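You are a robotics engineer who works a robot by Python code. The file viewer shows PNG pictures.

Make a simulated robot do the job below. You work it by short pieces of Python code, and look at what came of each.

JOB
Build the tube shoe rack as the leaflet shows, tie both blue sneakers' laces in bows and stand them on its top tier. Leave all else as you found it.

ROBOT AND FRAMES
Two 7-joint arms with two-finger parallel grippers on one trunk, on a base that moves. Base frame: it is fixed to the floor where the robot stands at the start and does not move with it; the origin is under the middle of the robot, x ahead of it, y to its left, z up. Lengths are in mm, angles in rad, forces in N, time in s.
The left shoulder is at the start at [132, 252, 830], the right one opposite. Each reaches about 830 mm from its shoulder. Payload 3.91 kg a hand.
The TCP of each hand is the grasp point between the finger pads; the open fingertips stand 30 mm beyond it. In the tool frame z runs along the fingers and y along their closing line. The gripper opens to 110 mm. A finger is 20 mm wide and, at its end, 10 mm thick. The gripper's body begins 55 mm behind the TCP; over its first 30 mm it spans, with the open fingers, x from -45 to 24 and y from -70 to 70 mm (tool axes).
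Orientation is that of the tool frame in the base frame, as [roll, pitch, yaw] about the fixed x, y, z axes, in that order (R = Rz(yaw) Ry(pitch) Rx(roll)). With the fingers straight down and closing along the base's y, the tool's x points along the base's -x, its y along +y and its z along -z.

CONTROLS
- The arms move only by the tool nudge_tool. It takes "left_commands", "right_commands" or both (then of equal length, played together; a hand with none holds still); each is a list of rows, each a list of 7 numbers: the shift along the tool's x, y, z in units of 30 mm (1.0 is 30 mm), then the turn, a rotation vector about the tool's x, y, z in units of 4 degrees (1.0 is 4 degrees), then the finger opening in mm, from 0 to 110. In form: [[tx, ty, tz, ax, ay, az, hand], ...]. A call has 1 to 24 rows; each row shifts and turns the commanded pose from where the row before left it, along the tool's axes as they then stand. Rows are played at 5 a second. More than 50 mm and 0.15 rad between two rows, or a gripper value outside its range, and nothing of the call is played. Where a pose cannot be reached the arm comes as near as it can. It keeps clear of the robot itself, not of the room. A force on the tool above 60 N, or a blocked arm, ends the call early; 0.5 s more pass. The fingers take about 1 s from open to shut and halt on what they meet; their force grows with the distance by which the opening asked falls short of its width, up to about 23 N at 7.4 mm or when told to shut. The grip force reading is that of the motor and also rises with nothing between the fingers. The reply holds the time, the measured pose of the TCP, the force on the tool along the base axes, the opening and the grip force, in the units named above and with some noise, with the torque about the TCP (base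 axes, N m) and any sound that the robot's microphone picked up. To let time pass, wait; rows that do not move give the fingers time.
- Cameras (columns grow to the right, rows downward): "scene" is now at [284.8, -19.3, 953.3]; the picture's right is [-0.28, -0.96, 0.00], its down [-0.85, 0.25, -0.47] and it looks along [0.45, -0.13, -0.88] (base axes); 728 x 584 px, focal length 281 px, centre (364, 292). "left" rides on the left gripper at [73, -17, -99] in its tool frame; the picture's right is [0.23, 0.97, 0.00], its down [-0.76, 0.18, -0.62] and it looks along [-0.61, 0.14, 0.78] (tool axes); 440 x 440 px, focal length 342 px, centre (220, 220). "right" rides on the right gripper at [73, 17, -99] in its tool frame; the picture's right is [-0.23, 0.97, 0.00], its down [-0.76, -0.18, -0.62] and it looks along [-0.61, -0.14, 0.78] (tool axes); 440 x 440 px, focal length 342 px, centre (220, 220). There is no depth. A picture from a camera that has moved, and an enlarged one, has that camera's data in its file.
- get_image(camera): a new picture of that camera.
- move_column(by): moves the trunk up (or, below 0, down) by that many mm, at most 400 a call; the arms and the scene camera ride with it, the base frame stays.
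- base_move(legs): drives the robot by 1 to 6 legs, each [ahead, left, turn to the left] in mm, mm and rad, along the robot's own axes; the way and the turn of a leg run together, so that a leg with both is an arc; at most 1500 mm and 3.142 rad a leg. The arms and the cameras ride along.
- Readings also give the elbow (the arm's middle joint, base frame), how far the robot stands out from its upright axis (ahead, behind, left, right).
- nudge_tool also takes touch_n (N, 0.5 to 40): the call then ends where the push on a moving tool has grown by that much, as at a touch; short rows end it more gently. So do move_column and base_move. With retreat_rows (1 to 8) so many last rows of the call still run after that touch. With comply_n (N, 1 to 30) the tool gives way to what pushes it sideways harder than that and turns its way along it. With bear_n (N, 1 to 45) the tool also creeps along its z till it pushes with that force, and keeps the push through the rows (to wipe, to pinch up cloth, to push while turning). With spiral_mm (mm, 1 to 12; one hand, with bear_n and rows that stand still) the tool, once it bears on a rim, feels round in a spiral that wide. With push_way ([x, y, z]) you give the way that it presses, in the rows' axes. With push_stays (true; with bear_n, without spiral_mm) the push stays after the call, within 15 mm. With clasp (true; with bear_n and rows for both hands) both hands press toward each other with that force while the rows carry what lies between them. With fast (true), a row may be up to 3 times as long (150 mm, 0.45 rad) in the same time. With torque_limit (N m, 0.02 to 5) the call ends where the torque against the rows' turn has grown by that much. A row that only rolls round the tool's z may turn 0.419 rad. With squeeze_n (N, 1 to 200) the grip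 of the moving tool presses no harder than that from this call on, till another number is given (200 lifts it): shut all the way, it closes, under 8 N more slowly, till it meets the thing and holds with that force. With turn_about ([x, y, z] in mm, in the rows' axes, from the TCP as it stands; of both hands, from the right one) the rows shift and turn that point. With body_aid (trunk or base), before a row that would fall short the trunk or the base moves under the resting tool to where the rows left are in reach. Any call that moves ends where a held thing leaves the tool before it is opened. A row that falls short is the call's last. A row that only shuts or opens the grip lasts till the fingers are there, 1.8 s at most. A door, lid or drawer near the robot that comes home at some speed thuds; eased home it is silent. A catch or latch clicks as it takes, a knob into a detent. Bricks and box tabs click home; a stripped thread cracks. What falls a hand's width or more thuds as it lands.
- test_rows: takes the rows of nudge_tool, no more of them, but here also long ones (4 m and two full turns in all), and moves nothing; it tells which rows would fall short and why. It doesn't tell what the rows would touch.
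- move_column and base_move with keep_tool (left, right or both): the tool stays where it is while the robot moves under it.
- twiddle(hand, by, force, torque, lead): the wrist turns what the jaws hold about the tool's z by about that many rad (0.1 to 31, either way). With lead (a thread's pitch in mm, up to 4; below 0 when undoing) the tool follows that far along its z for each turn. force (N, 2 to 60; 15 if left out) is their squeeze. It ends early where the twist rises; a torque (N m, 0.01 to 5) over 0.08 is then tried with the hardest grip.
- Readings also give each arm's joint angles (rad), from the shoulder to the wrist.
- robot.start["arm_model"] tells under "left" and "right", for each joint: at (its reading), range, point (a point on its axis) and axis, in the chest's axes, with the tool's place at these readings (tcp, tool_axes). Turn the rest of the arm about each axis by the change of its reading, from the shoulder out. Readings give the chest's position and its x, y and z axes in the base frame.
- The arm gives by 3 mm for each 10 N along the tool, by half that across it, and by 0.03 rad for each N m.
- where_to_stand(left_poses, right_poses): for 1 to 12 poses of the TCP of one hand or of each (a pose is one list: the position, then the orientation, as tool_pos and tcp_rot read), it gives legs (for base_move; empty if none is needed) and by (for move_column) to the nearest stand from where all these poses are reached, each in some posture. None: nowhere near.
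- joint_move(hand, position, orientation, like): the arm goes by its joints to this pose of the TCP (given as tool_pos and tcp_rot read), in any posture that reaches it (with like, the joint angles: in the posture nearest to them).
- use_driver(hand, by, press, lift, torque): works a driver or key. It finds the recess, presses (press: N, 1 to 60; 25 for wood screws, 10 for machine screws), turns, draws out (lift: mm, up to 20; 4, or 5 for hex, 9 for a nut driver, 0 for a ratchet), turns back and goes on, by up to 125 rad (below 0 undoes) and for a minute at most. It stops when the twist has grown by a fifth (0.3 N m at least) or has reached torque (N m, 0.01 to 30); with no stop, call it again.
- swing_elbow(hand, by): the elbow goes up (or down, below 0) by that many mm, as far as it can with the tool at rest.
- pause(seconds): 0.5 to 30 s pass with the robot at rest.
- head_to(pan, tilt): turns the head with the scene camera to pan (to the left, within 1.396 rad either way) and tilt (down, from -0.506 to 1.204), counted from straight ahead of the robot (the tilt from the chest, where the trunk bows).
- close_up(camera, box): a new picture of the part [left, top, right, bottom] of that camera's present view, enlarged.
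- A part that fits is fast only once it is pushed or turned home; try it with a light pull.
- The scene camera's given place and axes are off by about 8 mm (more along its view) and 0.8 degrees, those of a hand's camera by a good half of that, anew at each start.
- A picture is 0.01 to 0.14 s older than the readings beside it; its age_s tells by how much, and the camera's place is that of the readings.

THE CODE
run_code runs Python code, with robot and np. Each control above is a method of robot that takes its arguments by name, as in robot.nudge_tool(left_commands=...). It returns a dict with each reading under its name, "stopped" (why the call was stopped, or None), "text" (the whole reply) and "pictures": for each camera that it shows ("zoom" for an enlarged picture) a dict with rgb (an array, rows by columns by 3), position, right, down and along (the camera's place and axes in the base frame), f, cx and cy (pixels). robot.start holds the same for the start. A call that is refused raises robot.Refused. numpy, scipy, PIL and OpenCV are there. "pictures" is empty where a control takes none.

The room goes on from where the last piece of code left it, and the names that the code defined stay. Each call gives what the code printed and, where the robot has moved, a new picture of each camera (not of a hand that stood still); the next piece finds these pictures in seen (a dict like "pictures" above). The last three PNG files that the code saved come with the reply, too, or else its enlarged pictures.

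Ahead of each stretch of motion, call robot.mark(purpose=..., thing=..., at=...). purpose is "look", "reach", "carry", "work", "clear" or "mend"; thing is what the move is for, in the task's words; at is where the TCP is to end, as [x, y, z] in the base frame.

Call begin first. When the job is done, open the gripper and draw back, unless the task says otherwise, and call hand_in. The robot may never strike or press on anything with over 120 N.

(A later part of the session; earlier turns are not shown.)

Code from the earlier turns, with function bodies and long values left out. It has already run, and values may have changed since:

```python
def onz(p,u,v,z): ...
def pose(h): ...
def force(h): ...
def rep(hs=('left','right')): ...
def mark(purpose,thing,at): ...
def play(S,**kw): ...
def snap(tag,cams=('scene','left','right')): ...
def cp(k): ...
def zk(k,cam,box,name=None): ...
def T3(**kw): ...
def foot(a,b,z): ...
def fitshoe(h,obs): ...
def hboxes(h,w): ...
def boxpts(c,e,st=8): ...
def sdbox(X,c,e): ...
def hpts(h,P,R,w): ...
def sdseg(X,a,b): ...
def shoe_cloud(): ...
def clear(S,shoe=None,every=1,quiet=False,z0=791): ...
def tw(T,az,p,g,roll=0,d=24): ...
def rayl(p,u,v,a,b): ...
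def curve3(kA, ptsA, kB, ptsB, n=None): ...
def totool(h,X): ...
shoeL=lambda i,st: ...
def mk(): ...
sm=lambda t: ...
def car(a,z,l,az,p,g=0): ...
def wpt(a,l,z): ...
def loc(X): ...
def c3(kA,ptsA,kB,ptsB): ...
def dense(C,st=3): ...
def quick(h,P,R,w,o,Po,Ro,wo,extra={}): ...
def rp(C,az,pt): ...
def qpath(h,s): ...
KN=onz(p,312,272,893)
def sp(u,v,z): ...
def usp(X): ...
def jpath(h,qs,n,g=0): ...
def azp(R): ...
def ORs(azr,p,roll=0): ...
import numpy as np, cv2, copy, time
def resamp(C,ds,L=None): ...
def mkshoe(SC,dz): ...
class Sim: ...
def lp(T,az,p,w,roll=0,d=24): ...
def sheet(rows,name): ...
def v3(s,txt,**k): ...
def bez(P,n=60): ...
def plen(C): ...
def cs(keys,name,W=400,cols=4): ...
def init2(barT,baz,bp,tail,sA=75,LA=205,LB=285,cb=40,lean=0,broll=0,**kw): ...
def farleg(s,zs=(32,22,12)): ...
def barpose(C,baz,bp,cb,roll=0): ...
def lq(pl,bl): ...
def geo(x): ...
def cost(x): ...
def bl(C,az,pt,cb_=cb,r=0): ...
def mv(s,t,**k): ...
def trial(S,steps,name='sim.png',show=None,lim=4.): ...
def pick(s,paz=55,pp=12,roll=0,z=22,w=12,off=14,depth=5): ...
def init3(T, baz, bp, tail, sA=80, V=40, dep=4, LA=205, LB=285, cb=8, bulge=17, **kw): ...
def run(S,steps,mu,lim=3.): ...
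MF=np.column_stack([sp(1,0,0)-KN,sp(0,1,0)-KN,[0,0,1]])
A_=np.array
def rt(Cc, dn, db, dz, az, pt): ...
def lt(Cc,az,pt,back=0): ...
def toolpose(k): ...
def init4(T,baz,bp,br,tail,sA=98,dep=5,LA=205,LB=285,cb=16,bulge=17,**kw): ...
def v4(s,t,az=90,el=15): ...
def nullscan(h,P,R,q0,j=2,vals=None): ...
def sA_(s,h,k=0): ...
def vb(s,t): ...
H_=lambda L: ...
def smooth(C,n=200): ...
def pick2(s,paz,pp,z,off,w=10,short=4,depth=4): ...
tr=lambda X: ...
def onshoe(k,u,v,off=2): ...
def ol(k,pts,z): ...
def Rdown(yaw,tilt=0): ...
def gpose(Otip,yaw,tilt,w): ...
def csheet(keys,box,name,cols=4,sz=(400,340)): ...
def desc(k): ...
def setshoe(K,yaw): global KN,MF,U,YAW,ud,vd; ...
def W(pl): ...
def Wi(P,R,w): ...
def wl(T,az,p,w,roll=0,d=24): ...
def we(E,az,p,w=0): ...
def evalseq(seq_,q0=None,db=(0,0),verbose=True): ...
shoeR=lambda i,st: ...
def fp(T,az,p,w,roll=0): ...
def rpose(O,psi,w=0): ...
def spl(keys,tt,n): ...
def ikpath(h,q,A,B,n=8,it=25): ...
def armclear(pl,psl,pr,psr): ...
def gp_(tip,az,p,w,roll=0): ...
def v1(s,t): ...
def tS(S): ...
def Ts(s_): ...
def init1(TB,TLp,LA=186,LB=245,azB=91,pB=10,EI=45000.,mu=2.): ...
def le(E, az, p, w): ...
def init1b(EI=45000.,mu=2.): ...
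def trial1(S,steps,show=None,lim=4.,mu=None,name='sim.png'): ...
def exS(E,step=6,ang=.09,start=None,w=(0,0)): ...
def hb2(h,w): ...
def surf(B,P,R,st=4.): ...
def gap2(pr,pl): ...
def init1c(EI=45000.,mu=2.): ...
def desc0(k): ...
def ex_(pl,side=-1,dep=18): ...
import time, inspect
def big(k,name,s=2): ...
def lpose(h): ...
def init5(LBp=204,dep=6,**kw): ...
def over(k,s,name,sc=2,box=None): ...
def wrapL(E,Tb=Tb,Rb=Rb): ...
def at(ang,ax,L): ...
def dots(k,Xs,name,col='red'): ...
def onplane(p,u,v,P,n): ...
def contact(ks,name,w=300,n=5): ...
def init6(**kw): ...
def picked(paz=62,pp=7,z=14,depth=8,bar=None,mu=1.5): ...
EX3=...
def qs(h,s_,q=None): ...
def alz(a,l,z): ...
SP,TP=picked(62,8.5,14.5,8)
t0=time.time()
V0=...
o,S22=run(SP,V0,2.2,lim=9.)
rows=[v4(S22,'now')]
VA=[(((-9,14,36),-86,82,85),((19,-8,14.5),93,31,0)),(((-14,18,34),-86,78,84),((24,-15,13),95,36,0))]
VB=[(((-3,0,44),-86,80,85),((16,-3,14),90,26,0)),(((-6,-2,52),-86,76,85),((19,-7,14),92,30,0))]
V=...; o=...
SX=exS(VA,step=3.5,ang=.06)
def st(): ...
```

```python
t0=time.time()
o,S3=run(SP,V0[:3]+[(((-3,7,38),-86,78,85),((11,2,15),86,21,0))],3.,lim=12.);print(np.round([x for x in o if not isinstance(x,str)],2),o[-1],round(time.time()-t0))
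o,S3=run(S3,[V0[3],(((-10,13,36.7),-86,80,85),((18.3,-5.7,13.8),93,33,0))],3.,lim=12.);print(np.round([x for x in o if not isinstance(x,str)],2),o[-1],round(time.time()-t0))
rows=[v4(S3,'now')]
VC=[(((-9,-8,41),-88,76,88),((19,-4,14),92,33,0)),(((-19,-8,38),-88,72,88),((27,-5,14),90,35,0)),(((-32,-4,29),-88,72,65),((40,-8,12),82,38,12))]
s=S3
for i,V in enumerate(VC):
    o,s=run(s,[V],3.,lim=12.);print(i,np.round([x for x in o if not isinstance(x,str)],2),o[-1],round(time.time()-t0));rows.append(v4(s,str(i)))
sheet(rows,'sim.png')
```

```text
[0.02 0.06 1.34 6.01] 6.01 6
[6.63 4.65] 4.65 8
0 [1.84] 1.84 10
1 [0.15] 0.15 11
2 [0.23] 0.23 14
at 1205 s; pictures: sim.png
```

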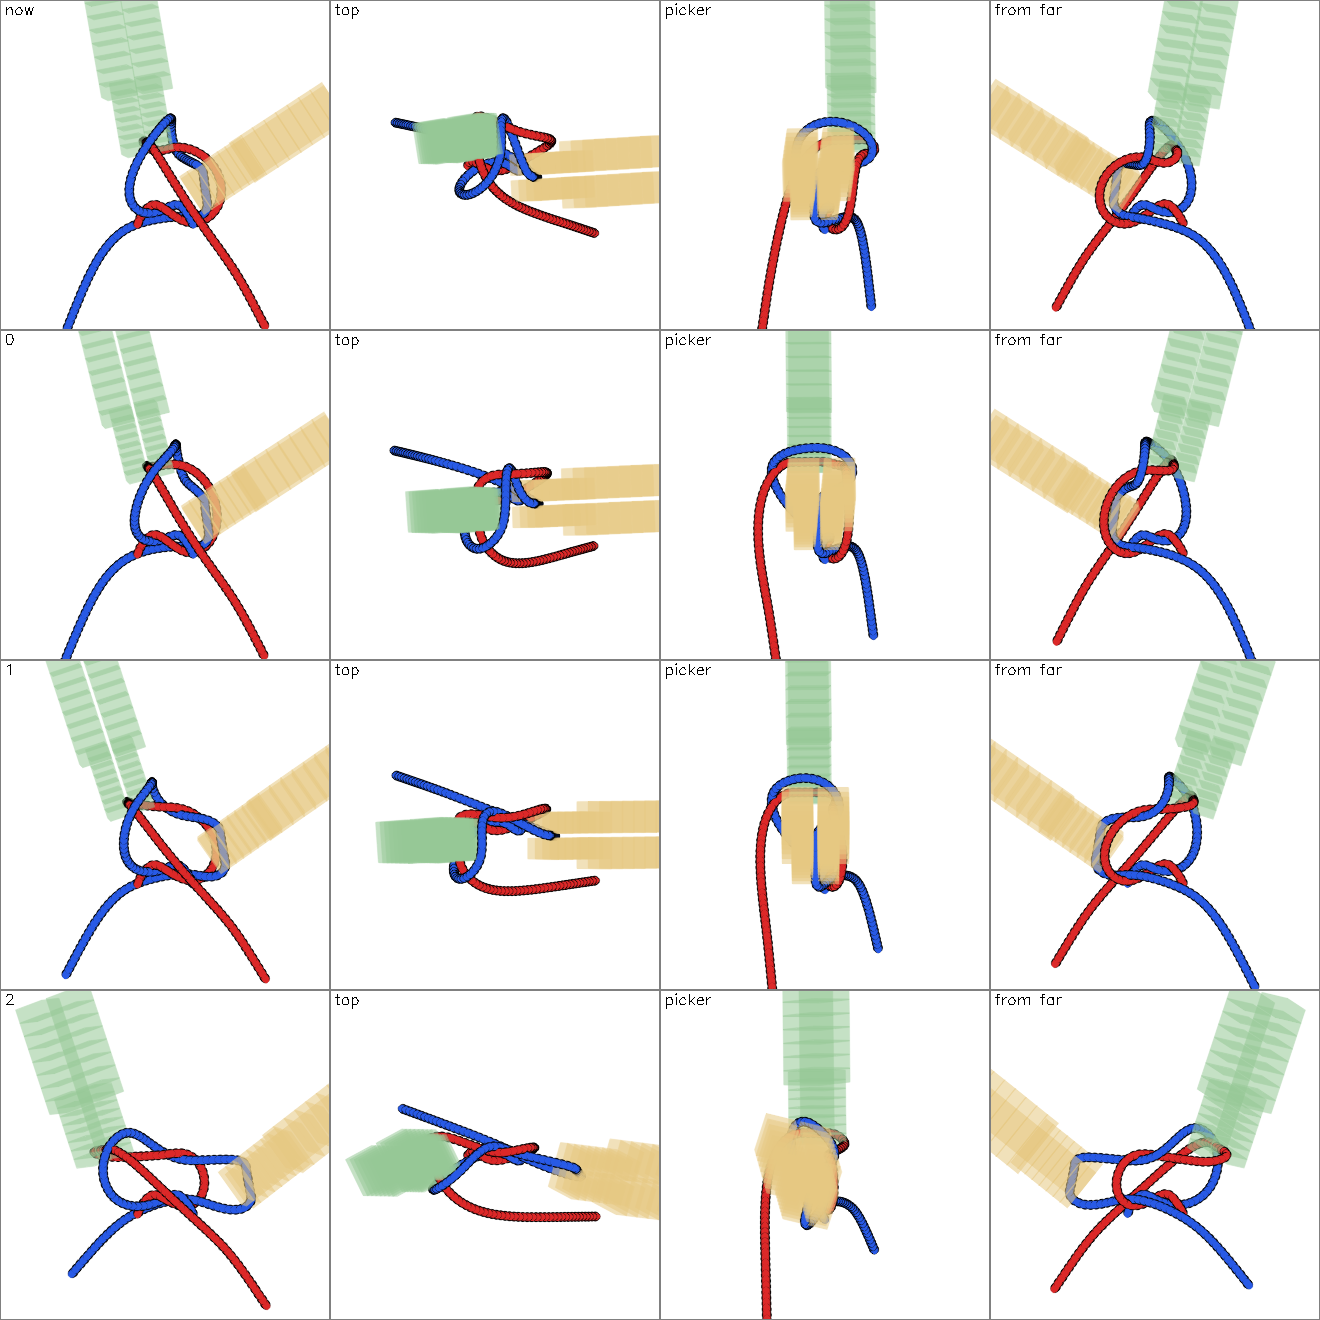

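```python
CMD={}
SX=exS(VC[:2],step=4,ang=.06);print(len(SX['left']),min(gap2(a,b) for a,b in zip(SX['right'],SX['left'])));b=clear(SX,every=1);tS(SX)
assert b['hands'][0]>10 and b['fingers'][0]>3
play(SX,touch_n=5);rep();st()
snap('ze');zk('zelz','left',[110,70,330,290],'zelz.png');zk('zerz','right',[130,20,350,240],'zerz.png');zk('zez','scene',[370,345,430,405],'zez.png')
```

```text
9 (14.4, 'ltipa', 'rtipb')
arms 157.3@0  | fingers 14.6@0 rtipb/tipa | hand-arm 92.7@0 rbody | hands 33.3@0 rbody/dark | l_armz 174.6@5  | l_bench 86.0@0 cam | l_jmarg 54.3@8  | l_shoe 86.2@0 body | l_tipbench 104.1@0 tipb | l_tipshoe 5.0@0 tipa | r_armz 248.4@8  | r_bench 193.2@8 body | r_jmarg 9.8@8  | r_shoe 116.7@0 body | r_tipbench 130.8@8 tipa | r_tipshoe 32.0@0 tipa | rack 62.5@8 rarm
every row is in reach
left P [724.84 320.98 919.5 ] z [0.581, -0.584, -0.566] y [0.707, 0.707, -0.004] F [ 0.66  0.47 -0.2 ] T [-0.01, 0.0, 0.0] w 2.5 gf 23.3 q [0.92, 0.44, -1.38, 1.96, 0.16, -0.91, 0.84]
right P [771.34 271.3  953.9 ] z [-0.21, 0.235, -0.949] y [0.617, -0.721, -0.315] F [ 0.06 -0.36 -0.1 ] T [-0.01, 0.04, -0.02] w 2.9 gf 23.4 q [1.2, 0.42, -1.09, 1.5, 1.37, -1.68, -2.9]
t 1207.1 stopped None []
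left [24.  -5.3 12.9] [-0.1  0.8 -0.2]
right [-16.7  -7.   38.1] [-0.3 -0.2 -0.1]
at 1207 s; pictures: scene, right, left, zelz.png, zerz.png, zez.png
```

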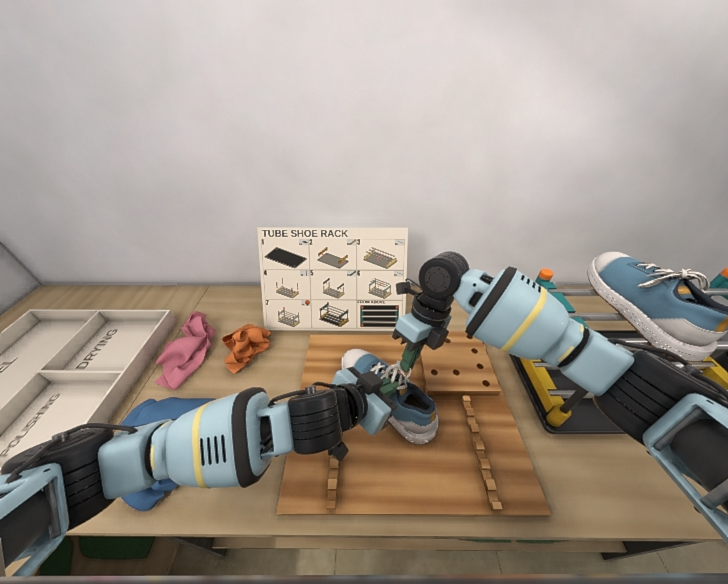

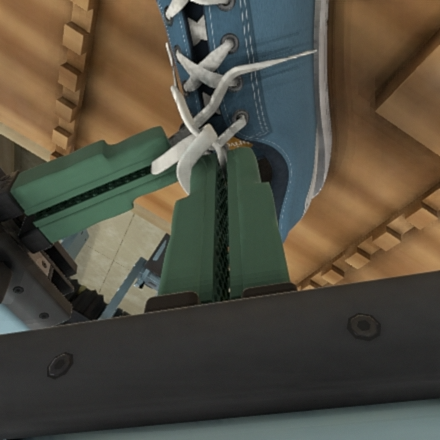

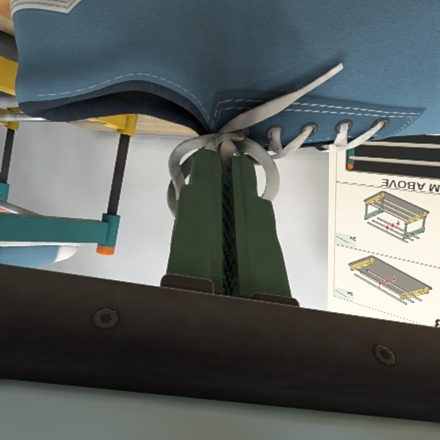

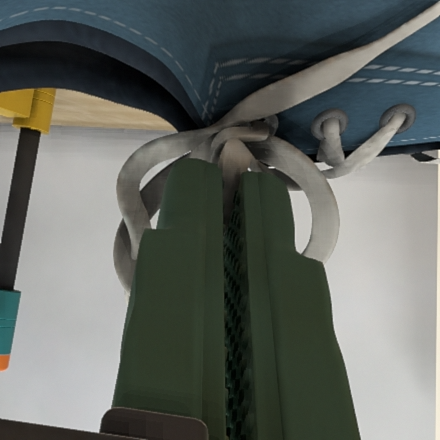

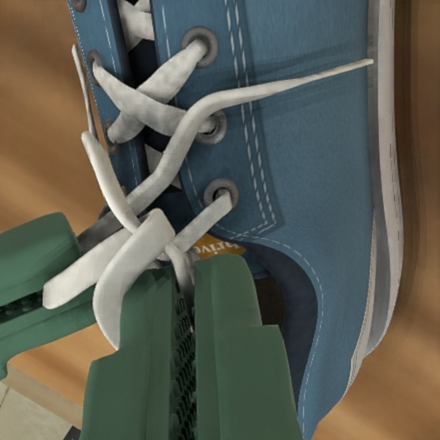

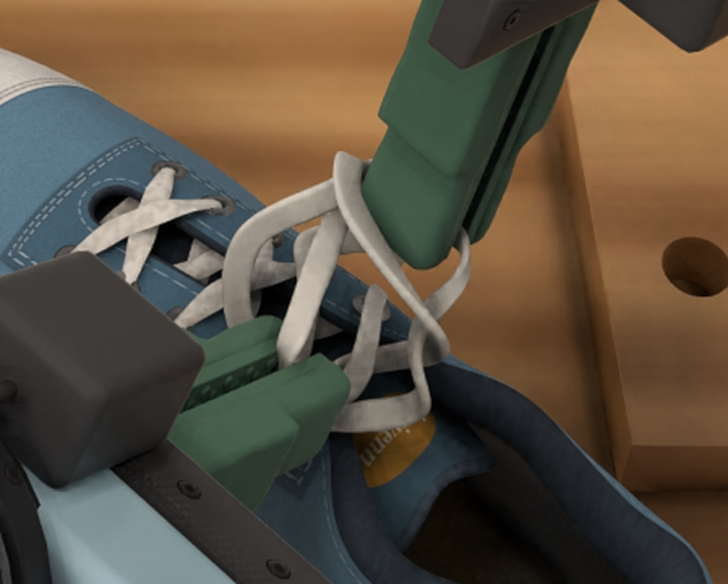

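```python
X,e=T3(zdz=(388,237),zdrz=(374,84));print('end zd',usp(X),e)
X,e=T3(zcz=(380,243),zcrz=(382,45));print('end zc',usp(X),e)
zk('zez2','scene',[385,350,425,390],'zez2.png');zk('zerz2','right',[140,30,330,220],'zerz2.png')
p=cp('zerz')
for z in(-10,-20,-30,-40): print(z,usp(onz(p,372,62,KN[2]+z)))
for uv,z in[((75,243),4),((125,212),5),((165,175),3),((190,122),-1),((220,100),-6)]: print(usp(onz(p,*uv,KN[2]+z)))
Pl,Rl=pose('left');print('picker pad +x edge',usp(Pl+Rl@A_([10,0,23])),'-x edge',usp(Pl+Rl@A_([-10,0,19])))
```

```text
end zd [-50.   21.  -37.8] [0.2, 0.2]
end zc [-52.1  24.1 -46.1] [0.4, 0.4]
-10 [-50.3  19.  -10. ]
-20 [-48.8  16.3 -20. ]
-30 [-47.4  13.7 -30. ]
-40 [-45.9  11.  -40. ]
[29.  -5.1  4. ]
[10.5  1.6  5. ]
[-2.2  8.1  3. ]
[-10.4  17.7  -1. ]
[-16.9  19.5  -6. ]
picker pad +x edge [30.5 -5.3  5.2] -x edge [22.5 -5.2 24. ]
at 1207 s; pictures: zez2.png, zerz2.png
```

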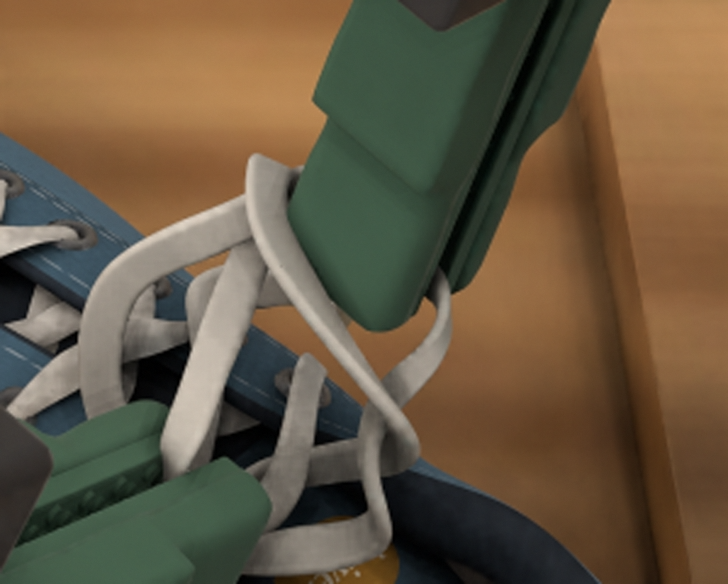

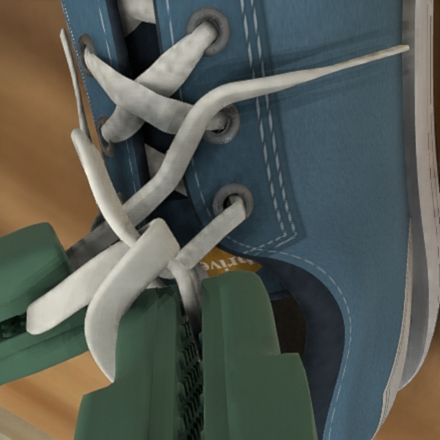

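```python
VD=[VC[2],(((-44,0,17),-88,78,25),((54,-8,9),50,42,48)),(((-50,2,10),-90,80,0),((64,-4,7),22,46,78)),(((-52,2,9),-90,80,0),((66,0,7),15,50,115))]
for L,R in VD:
    Rp=lp(R[0],R[1],R[2],3,R[3])[1];Rq=lp(L[0],L[1],L[2],3,L[3])[1]
    dp=-A_(R[0],float)+[0,0,3];dq=-A_(L[0],float)+[0,0,3]
    print(np.round(Rp.T@dp/np.linalg.norm(dp),2),np.round(Rq.T@dq/np.linalg.norm(dq),2))
CMD={};SX=exS(VD,step=5,ang=.09);print(len(SX['left']));clear(SX,every=1);tS(SX)
for h in SX:
    q,e=qs(h,SX[h]);print(h);print(np.round(q[::5],2),np.round(q[-1],2),max(e))
t0=time.time();rows=[]
o,s=run(S3,VC[:2],2.,lim=12.)
for i,V in enumerate(VD):
    o,s=run(s,[V],2.,lim=12.);print(i,np.round([x for x in o if not isinstance(x,str)],2),o[-1],round(time.time()-t0));rows.append(v4(s,str(i)))
sheet(rows,'sim.png')
```

```text
[-0.43  0.03  0.9 ] [-0.17  0.52  0.84]
[0.06 0.71 0.7 ] [-0.8   0.34  0.49]
[0.83 0.45 0.34] [-0.95 -0.04  0.31]
[ 0.94 -0.26  0.21] [-0.96 -0.04  0.29]
37
arms 76.3@35  | fingers 27.6@0 rtipb/tipb | hand-arm 32.1@33 lcam | hands 20.0@35 lcam/dark | l_armz 82.3@20  | l_bench 90.1@0 cam | l_jmarg 0.0@35  | l_shoe 42.7@36 body | l_tipbench 95.3@36 tipa | l_tipshoe 9.0@0 tipa | r_armz 232.2@27  | r_bench 183.2@6 body | r_jmarg 17.4@0  | r_shoe 96.7@36 body | r_tipbench 103.4@36 tipb | r_tipshoe 20.2@20 tipb | rack 61.6@7 rarm
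left hand would fall short: row 17, 18, 19 (row 17: the arm would meet the robot's body; short by 1.0 mm and 0.14 rad; another posture of the arm reaches the last pose; with body_aid the robot looks for a place from which the rows are in reach)
left
[[ 0.9   0.43 -1.36  1.97  0.14 -0.95  0.88]
 [ 0.77  0.36 -1.27  2.02  0.03 -1.16  1.12]
 [ 0.6   0.23 -1.17  2.   -0.2  -1.36  1.42]
 [ 0.49  0.07 -1.08  1.95 -0.38 -1.53  1.7 ]
 [ 0.41 -0.08 -1.01  1.86 -0.58 -1.62  2.  ]
 [ 0.35 -0.22 -0.93  1.76 -0.74 -1.7   2.3 ]
 [ 0.31 -0.32 -0.85  1.7  -0.84 -1.72  2.62]
 [ 0.28 -0.4  -0.77  1.68 -0.9  -1.71  2.96]] [ 0.27 -0.4  -0.75  1.67 -0.92 -1.7   3.  ] 16.831219696130074
right
[[ 1.19  0.42 -1.08  1.49  1.36 -1.68 -2.83]
 [ 1.19  0.41 -1.07  1.43  1.33 -1.68 -2.5 ]
 [ 1.18  0.4  -1.06  1.44  1.27 -1.68 -2.21]
 [ 1.17  0.38 -1.06  1.43  1.22 -1.7  -1.92]
 [ 1.16  0.37 -1.05  1.42  1.18 -1.71 -1.72]
 [ 1.15  0.36 -1.04  1.41  1.16 -1.71 -1.55]
 [ 1.15  0.36 -1.04  1.41  1.14 -1.72 -1.48]
 [ 1.15  0.36 -1.04  1.4   1.14 -1.72 -1.48]] [ 1.15  0.36 -1.04  1.4   1.14 -1.72 -1.49] 0.50409207505435
0 [0.11] 0.11 6
1 [0.28] 0.28 10
2 [0.07] 0.07 14
3 [0.09] 0.09 17
at 1207 s; pictures: scene, sim.png
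```

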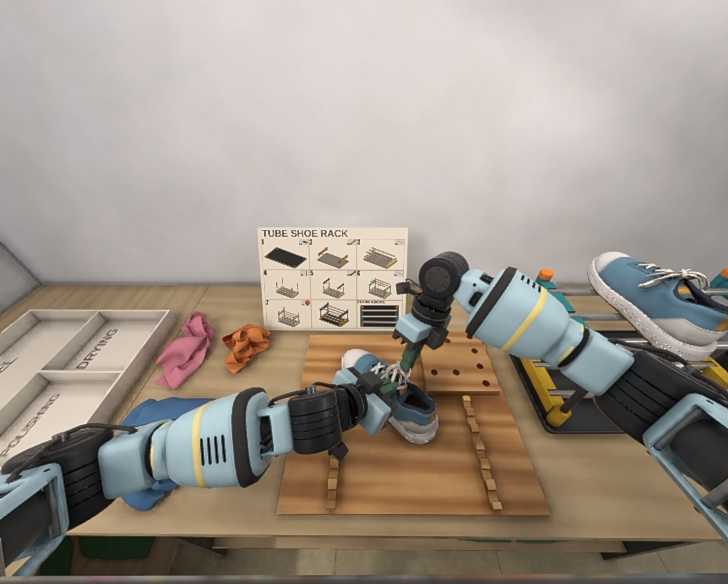

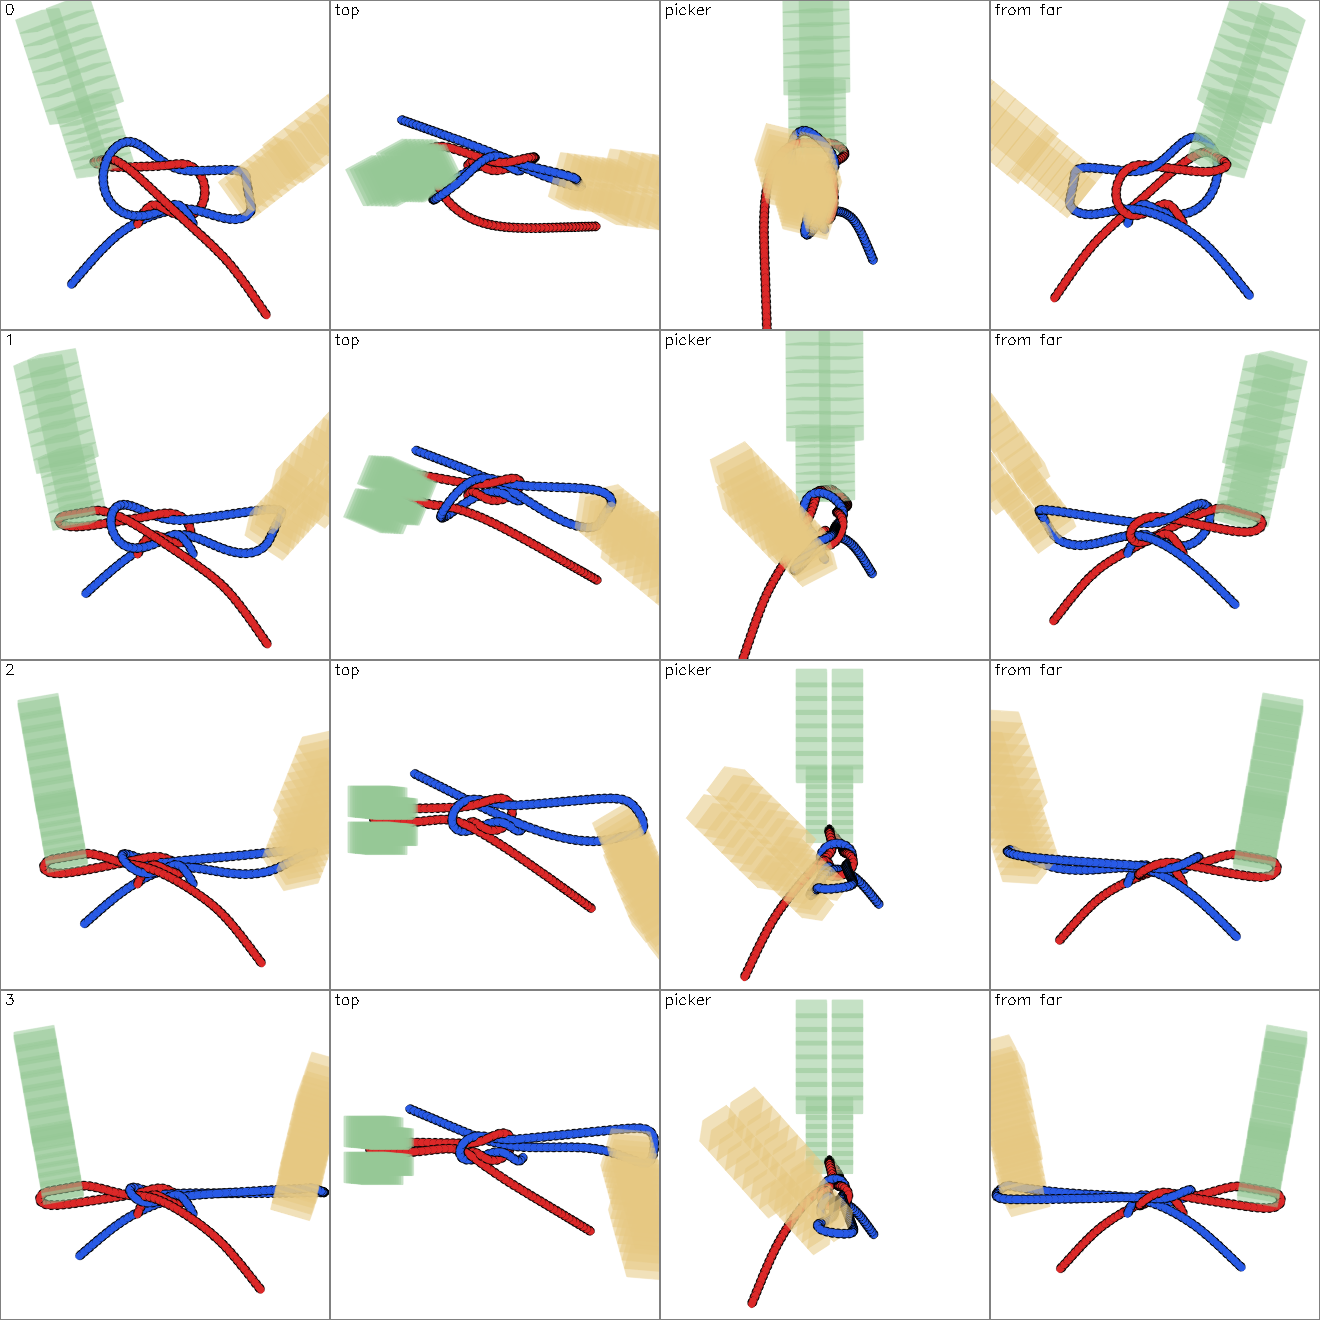

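```python
CMD={}
SX=exS(VD[:2],step=5,ang=.09);b=clear(SX,every=1);tS(SX)
play(SX,touch_n=4);rep();st()
snap('zf');zk('zflz','left',[60,30,360,330],'zflz.png');zk('zfrz','right',[90,20,350,280],'zfrz.png');zk('zfz','scene',[365,340,435,410],'zfz.png')
```

```text
arms 155.3@16  | fingers 27.6@0 rtipb/tipb | hand-arm 114.6@16 lbody | hands 55.4@0 ldark/body | l_armz 85.0@16  | l_bench 90.1@0 cam | l_jmarg 43.6@16  | l_shoe 86.1@14 body | l_tipbench 95.9@16 tipa | l_tipshoe 9.0@0 tipa | r_armz 238.1@16  | r_bench 183.2@6 body | r_jmarg 17.4@0  | r_shoe 103.6@16 body | r_tipbench 110.3@16 tipa | r_tipshoe 20.7@16 tipb | rack 61.6@7 rarm
every row is in reach
left P [697.08 330.01 918.5 ] z [0.74, -0.059, -0.67] y [-0.44, 0.711, -0.549] F [-0.18  0.08  0.2 ] T [0.01, -0.0, -0.01] w 2.5 gf 23.5 q [0.47, 0.04, -1.07, 1.94, -0.41, -1.57, 1.76]
right P [797.66 258.65 933.  ] z [-0.151, 0.151, -0.977] y [-0.378, -0.922, -0.084] F [-0.25 -0.55  0.3 ] T [-0.01, 0.0, 0.02] w 2.9 gf 23.3 q [1.17, 0.37, -1.05, 1.41, 1.21, -1.71, -1.88]
t 1211.0 stopped None []
left [56.2 -6.9  9.4] [ 0.2 -0.1  0.2]
right [-46.7   2.2  16.6] [-0.2 -0.6  0.3]
at 1212 s; pictures: scene, right, left, zflz.png, zfrz.png, zfz.png
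```

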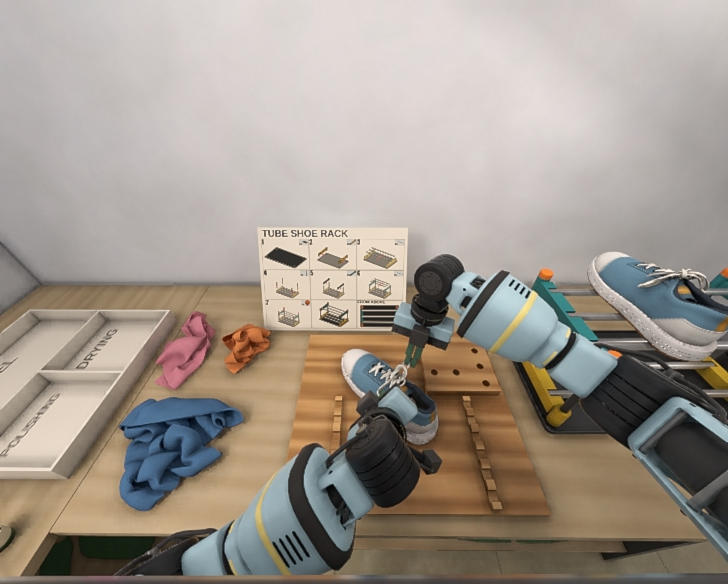

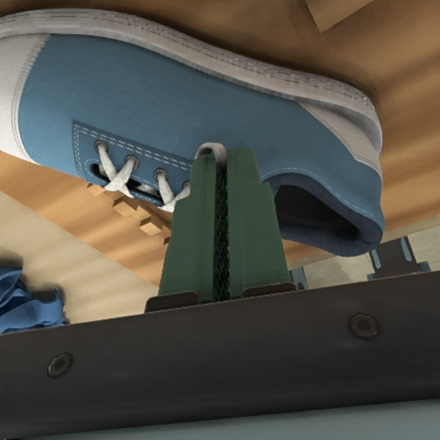

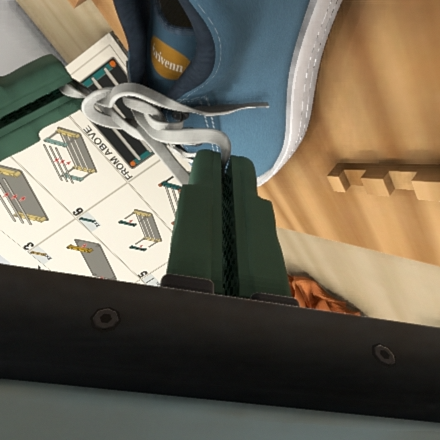

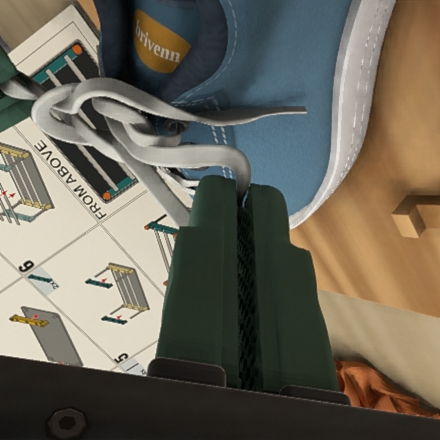

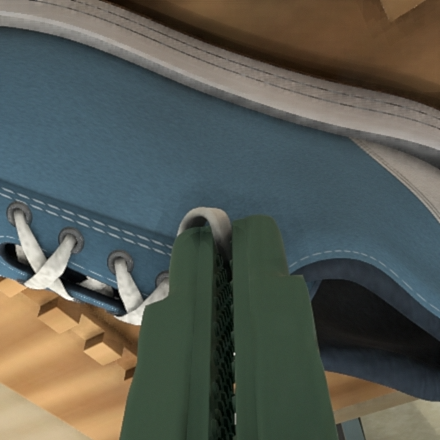

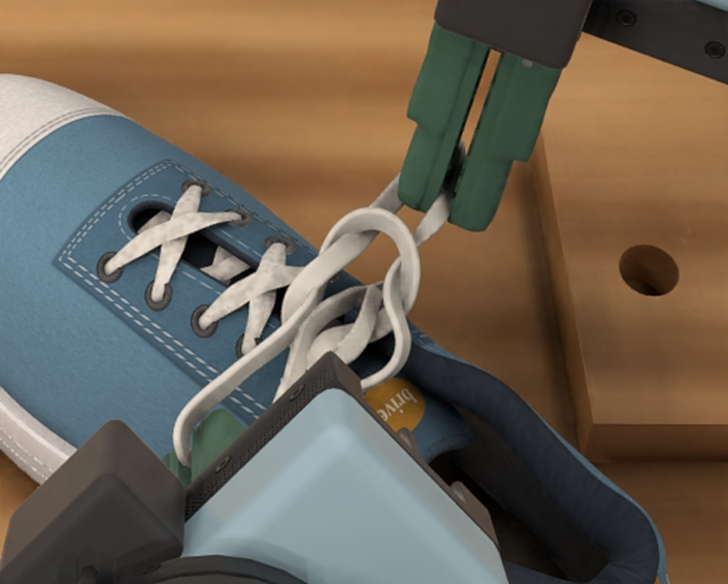

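```python
zk('zfz2','scene',[385,345,425,390],'zfz2.png');zk('zflz2','left',[40,50,240,210],'zflz2.png');zk('zfrz2','right',[150,110,290,230],'zfrz2.png')
```

```text
at 1212 s; pictures: zfz2.png, zflz2.png, zfrz2.png
```

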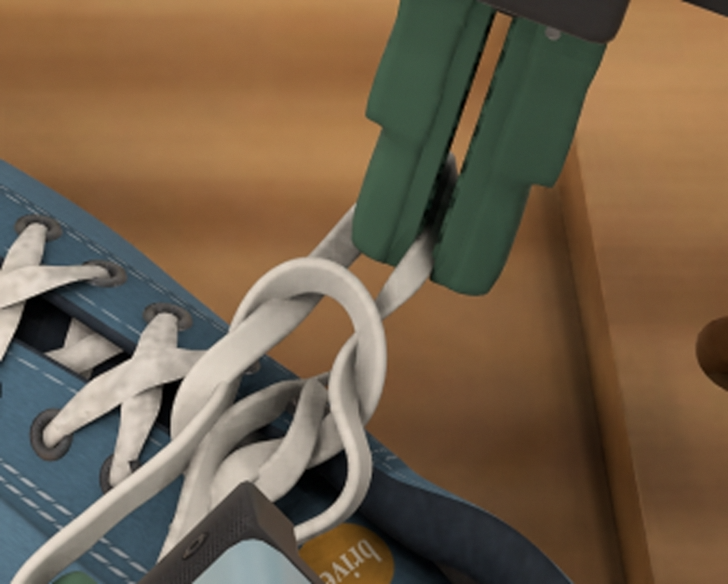

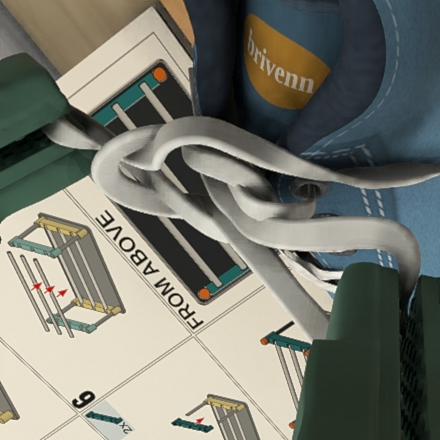

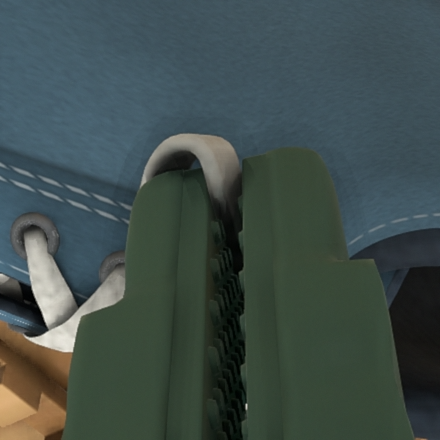

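```python
CMD={}
VE=[(((-52,2,10),-90,80,0),((61,-4,7),22,46,82))]
SX=exS(VE,step=4,ang=.08);b=clear(SX,every=1);tS(SX)
assert b['hands'][0]>10 and b['hand-arm'][0]>10
play(SX,touch_n=4);rep();st()
snap('zg');zk('zglz','left',[90,0,330,200],'zglz.png');zk('zgrz','right',[130,90,310,250],'zgrz.png');zk('zgz','scene',[365,340,435,410],'zgz.png')
```

```text
arms 90.9@12  | fingers 78.4@0 rtipb/tipb | hand-arm 44.2@12 lcam | hands 34.6@12 rbody/cam | l_armz 82.3@3  | l_bench 109.0@5 body | l_jmarg 11.6@12  | l_shoe 66.8@12 body | l_tipbench 95.7@6 tipa | l_tipshoe 23.6@0 tipb | r_armz 231.7@12  | r_bench 185.0@0 body | r_jmarg 28.5@12  | r_shoe 97.6@12 body | r_tipbench 104.4@12 tipb | r_tipshoe 21.8@3 tipb | rack 64.8@3 rarm
every row is in reach
left P [698.44 325.31 919.7 ] z [0.64, 0.266, -0.72] y [-0.712, -0.146, -0.687] F [ 0.93 -1.09 -0.7 ] T [0.02, 0.01, -0.01] w 2.5 gf 22.8 q [0.57, -0.14, -1.09, 1.72, -0.5, -1.9, 2.72]
right P [797.59 255.38 926.3 ] z [-0.115, 0.125, -0.985] y [-0.707, -0.707, -0.007] F [-0.93 -0.34  0.4 ] T [0.03, -0.01, 0.01] w 2.9 gf 22.6 q [1.14, 0.37, -1.03, 1.43, 1.13, -1.72, -1.48]
t 1215.1 stopped None []
left [59.2 -5.4  9.4] [-1.4 -0.1 -0.7]
right [-49.9   0.    9.7] [ 0.4 -0.9  0.4]
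at 1215 s; pictures: scene, right, left, zglz.png, zgrz.png, zgz.png
```

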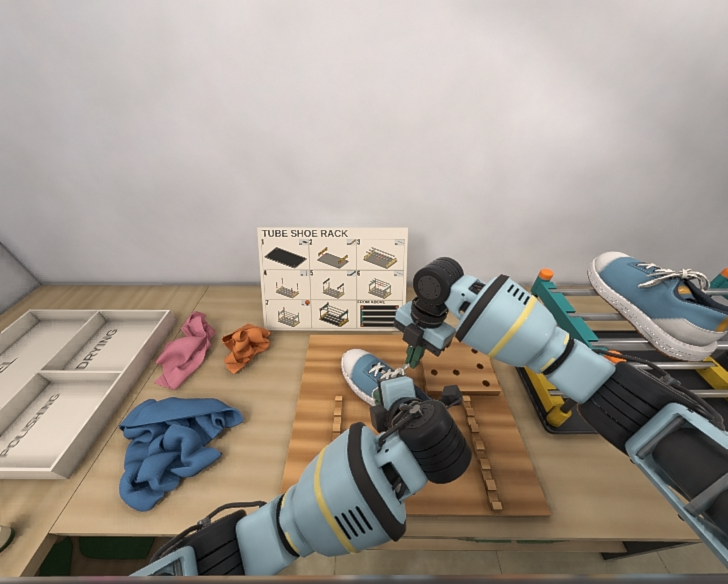

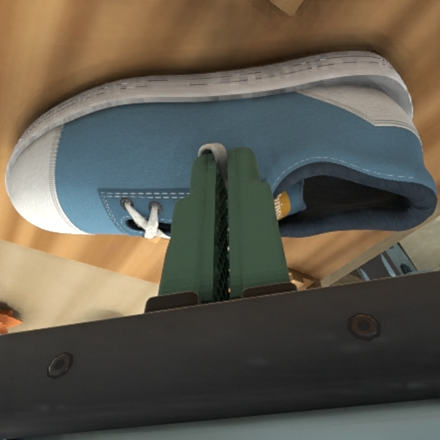

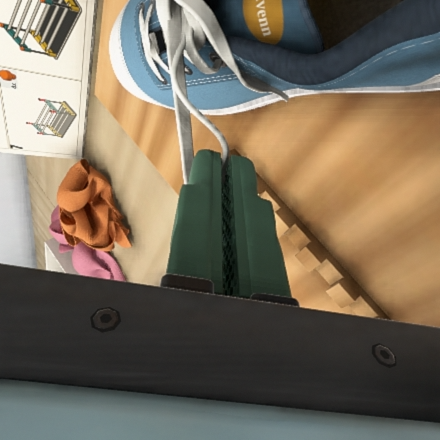

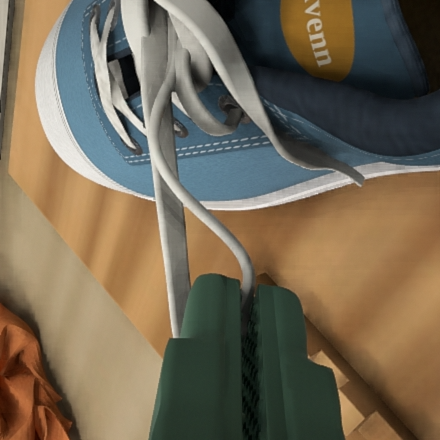

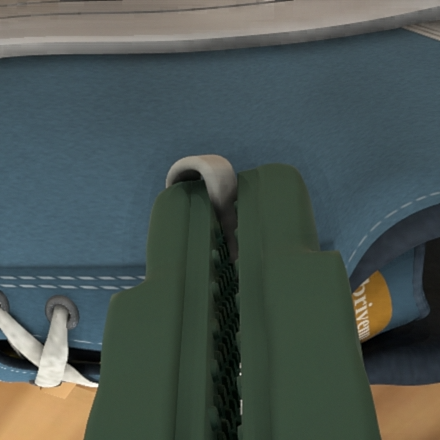

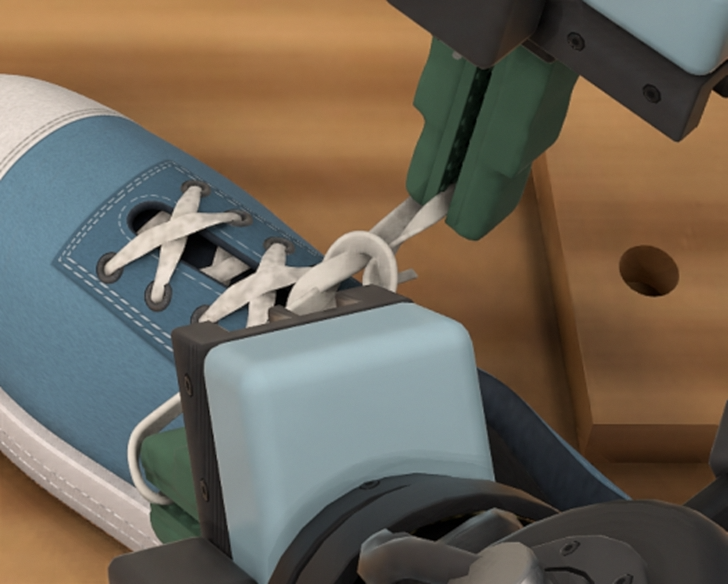

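```python
zk('zgz2','scene',[390,355,420,385],'zgz2.png')
for z in(5,0,-5,-10): print(z,usp(onz(cp('zgz'),415,274,KN[2]+z)),'collar',usp(onz(cp('zgz'),360,240,KN[2]+z+12)))
o,sq=run(S3,VC[:2]+VD[:2]+[(((-50,0,10),-90,80,0),((66,-5,9),22,46,82))],2.,lim=12.);print(o)
rows=[v4(sq,'now')];print(sq.x[-1].round())
for mul in(.5,1.):
    s=sq.cp();s.mul=mul
    o,s=run(s,[(((-50,0,10),-90,74,0),((40,2,7),22,46,82))],2.,lim=12.);print(o,s.x[-1].round());rows.append(v4(s,'push %s'%mul))
sheet(rows,'sim.png')
```

```text
5 [-24.3  -5.2   5. ] collar [-15.3   7.   17. ]
0 [-27.1  -3.5   0. ] collar [-18.1   8.9  12. ]
-5 [-29.9  -1.8  -5. ] collar [-20.9  10.7   7. ]
-10 [-32.8  -0.1 -10. ] collar [-23.8  12.5   2. ]
[1.84, 0.05, 0.11, 0.28, 0.06]
[-40.  26. -26.]
[0.09] [-50.  24. -55.]
[0.11] [-50.  26. -54.]
at 1215 s; pictures: zgz2.png, sim.png
```

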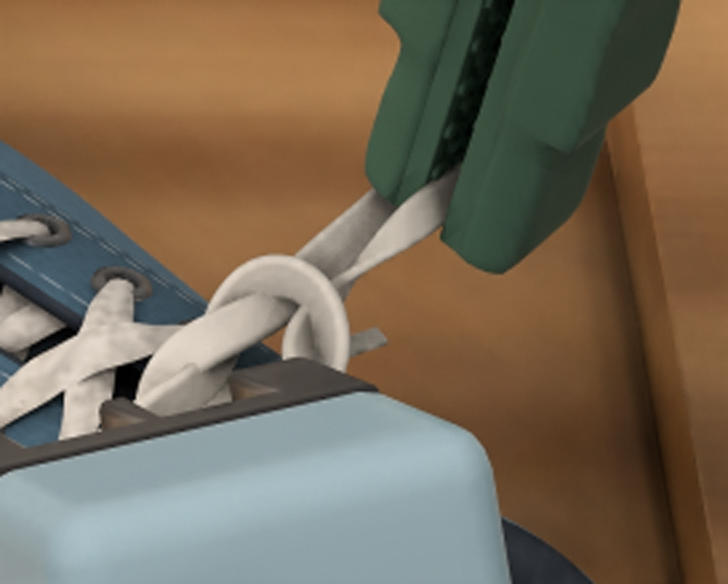

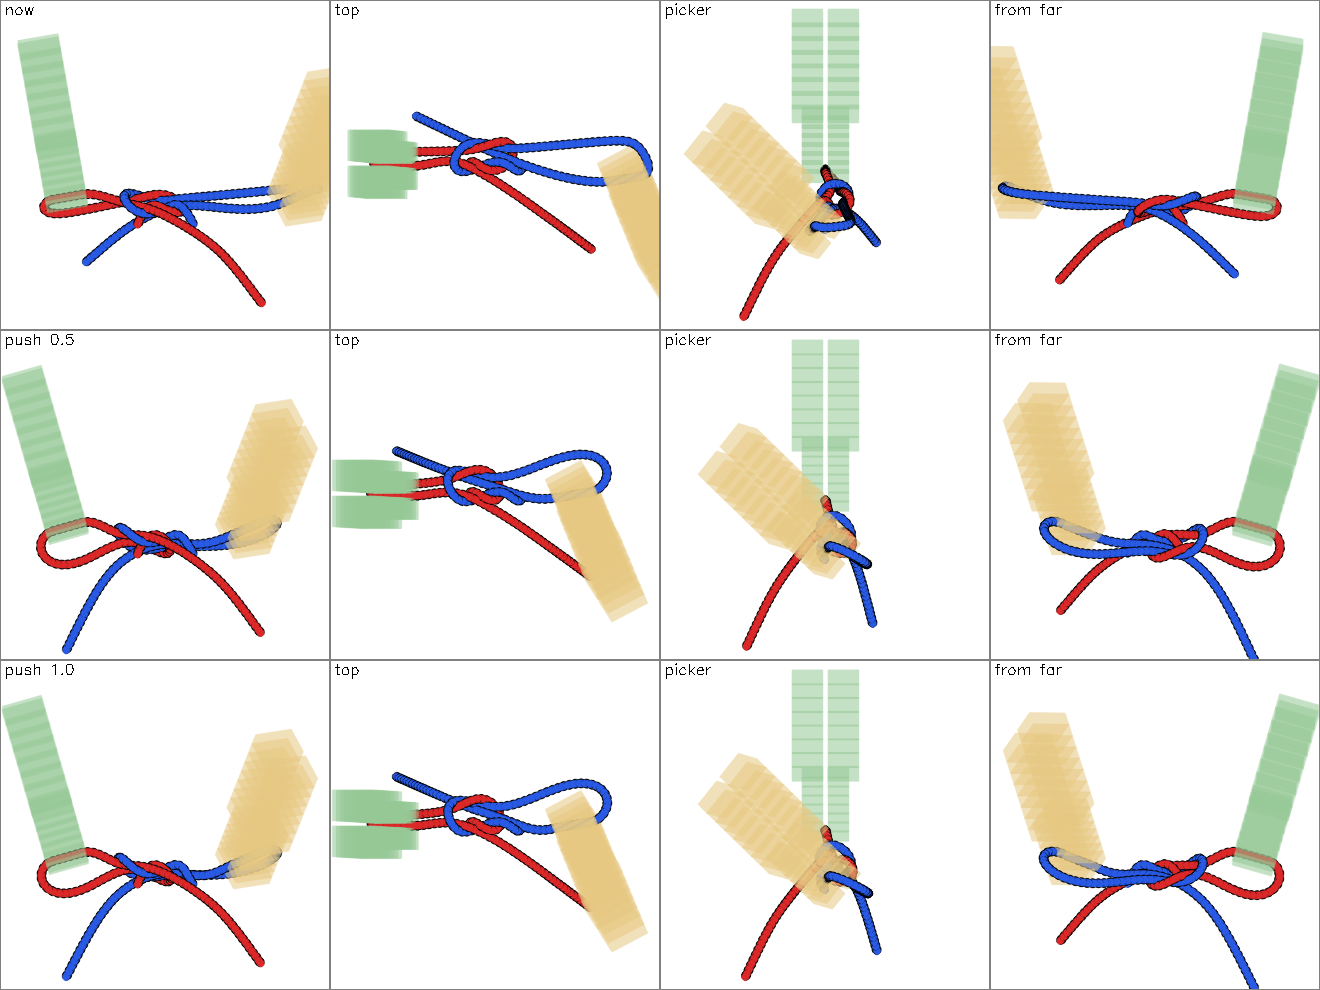

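```python
CMD={}
for bp,Tp,ap in[(80,(35,10,8),(22,46,82)),(70,(35,10,8),(22,46,82)),(66,(35,10,8),(26,46,84)),(66,(33,8,8),(30,46,88)),(66,(33,8,8),(30,42,84))]:
    SX=exS([(((-50,0,10),-90,bp,0),(Tp,*ap))],step=4,ang=.06);print(bp,Tp,ap,np.round(lp(Tp,ap[0],ap[1],3,ap[2])[1][:,0],2));clear(SX,every=2)
    for h in SX:
        q,e=qs(h,SX[h]);print(h,np.round(q[-1],2),round(max(e),1))
```

```text
80 (35, 10, 8) (22, 46, 82) [-0.88 -0.46 -0.1 ]
arms 65.0@7  | fingers 59.8@7 rtipb/tipb | hand-arm 25.8@7 lcam | hands 7.2@7 lcam/body | l_armz 105.8@0  | l_bench 116.3@7 body | l_jmarg 11.3@0  | l_shoe 44.7@7 body | l_tipbench 97.2@7 tipa | l_tipshoe 6.7@7 tipa | r_armz 229.5@0  | r_bench 184.8@0 body | r_jmarg 28.1@7  | r_shoe 96.1@0 body | r_tipbench 104.0@0 tipa | r_tipshoe 20.3@0 tipa | rack 64.3@2 rarm
left [ 0.62 -0.17 -1.05  1.61 -0.48 -1.85  2.72] 0.0
right [ 1.14  0.36 -1.03  1.42  1.14 -1.73 -1.48] 0.5
70 (35, 10, 8) (22, 46, 82) [-0.88 -0.46 -0.1 ]
arms 80.8@7  | fingers 59.1@7 rtipb/tipb | hand-arm 35.2@7 lcam | hands 15.0@7 rbody/cam | l_armz 105.8@0  | l_bench 116.3@7 body | l_jmarg 11.3@0  | l_shoe 44.7@7 body | l_tipbench 97.2@7 tipa | l_tipshoe 6.7@7 tipa | r_armz 228.3@7  | r_bench 176.6@7 cam | r_jmarg 27.7@7  | r_shoe 96.7@0 body | r_tipbench 102.9@7 tipa | r_tipshoe 20.5@0 tipa | rack 62.6@7 rarm
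left [ 0.62 -0.17 -1.05  1.61 -0.48 -1.85  2.72] 0.0
right [ 1.13  0.35 -0.96  1.3   1.27 -1.73 -1.58] 0.1
66 (35, 10, 8) (26, 46, 84) [-0.86 -0.5  -0.07]
arms 89.4@0  | fingers 58.7@7 rtipb/tipb | hand-arm 40.9@0 lcam | hands 26.8@7 lcam/body | l_armz 105.5@0  | l_bench 116.7@7 body | l_jmarg 11.7@0  | l_shoe 48.5@7 body | l_tipbench 97.4@7 tipa | l_tipshoe 7.0@7 tipa | r_armz 227.9@7  | r_bench 167.0@7 cam | r_jmarg 26.9@7  | r_shoe 97.0@0 body | r_tipbench 102.5@7 tipb | r_tipshoe 20.5@0 tipa | rack 62.3@6 rarm
left [ 0.61 -0.14 -1.06  1.66 -0.46 -1.81  2.7 ] 0.0
right [ 1.13  0.34 -0.94  1.24  1.32 -1.74 -1.62] 0.2
66 (33, 8, 8) (30, 46, 88) [-0.85 -0.52 -0.02]
arms 90.3@0  | fingers 56.6@7 ltipb/tipb | hand-arm 41.1@0 lcam | hands 31.3@2 lcam/body | l_armz 105.1@0  | l_bench 117.6@7 body | l_jmarg 12.2@0  | l_shoe 49.6@7 body | l_tipbench 97.8@7 tipa | l_tipshoe 5.4@7 tipa | r_armz 227.9@7  | r_bench 167.0@7 cam | r_jmarg 26.9@7  | r_shoe 97.0@0 body | r_tipbench 102.5@7 tipb | r_tipshoe 20.5@0 tipa | rack 62.3@6 rarm
left [ 0.6  -0.12 -1.05  1.69 -0.44 -1.77  2.72] 0.0
right [ 1.13  0.34 -0.94  1.24  1.32 -1.74 -1.62] 0.2
66 (33, 8, 8) (30, 42, 84) [-0.83 -0.56 -0.08]
arms 91.1@0  | fingers 56.4@7 rtipb/tipb | hand-arm 42.2@0 lcam | hands 33.1@0 lcam/body | l_armz 105.1@0  | l_bench 109.2@7 body | l_jmarg 12.3@0  | l_shoe 49.0@7 body | l_tipbench 97.1@7 tipa | l_tipshoe 5.3@7 tipa | r_armz 227.9@7  | r_bench 167.0@7 cam | r_jmarg 26.9@7  | r_shoe 97.0@0 body | r_tipbench 102.5@7 tipb | r_tipshoe 20.5@0 tipa | rack 62.3@6 rarm
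left [ 0.61 -0.1  -1.11  1.68 -0.48 -1.76  2.7 ] 0.0
right [ 1.13  0.34 -0.94  1.24  1.32 -1.74 -1.62] 0.2
at 1215 s; pictures: none, as the robot has not moved
```

```python
CMD={}
SX=exS([(((-50,0,10),-90,73,0),((35,9,8),28,45,85))],step=3,ang=.06);b=clear(SX,every=1);tS(SX)
assert b['hands'][0]>12
mark('work','lace of the right blue sneaker',SX['left'][-1][0])
play(SX,touch_n=3.5);rep();st()
snap('zh');zk('zhlz','left',[70,10,330,250],'zhlz.png');zk('zhrz','right',[130,70,310,250],'zhrz.png');zk('zhz','scene',[365,340,435,410],'zhz.png')
```

```text
arms 88.6@0  | fingers 58.9@9 rtipb/tipb | hand-arm 40.2@0 lcam | hands 23.7@9 lcam/body | l_armz 105.1@0  | l_bench 115.0@9 body | l_jmarg 11.7@0  | l_shoe 49.7@9 body | l_tipbench 97.4@9 tipa | l_tipshoe 6.9@9 tipa | r_armz 228.8@9  | r_bench 180.2@9 body | r_jmarg 28.0@9  | r_shoe 96.4@0 body | r_tipbench 103.3@9 tipa | r_tipshoe 20.4@0 tipa | rack 63.1@9 rarm
every row is in reach
left P [724.48 321.15 915.1 ] z [0.676, 0.214, -0.705] y [-0.698, -0.124, -0.706] F [ 0.3   0.41 -0.4 ] T [0.02, -0.01, 0.01] w 2.5 gf 23.0 q [0.58, -0.14, -1.05, 1.67, -0.49, -1.78, 2.68]
right P [802.36 251.87 926.  ] z [-0.209, 0.207, -0.956] y [-0.707, -0.707, 0.002] F [1.03 0.08 0.8 ] T [-0.03, -0.03, -0.09] w 2.9 gf 23.0 q [1.13, 0.35, -0.98, 1.33, 1.23, -1.73, -1.56]
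t 1217.4 stopped None []
left [36.3  9.7  5.2] [ 0.1  0.5 -0.4]
right [-52.8   0.7  10.1] [-0.7  0.8  0.8]
at 1218 s; pictures: scene, right, left, zhlz.png, zhrz.png, zhz.png
```

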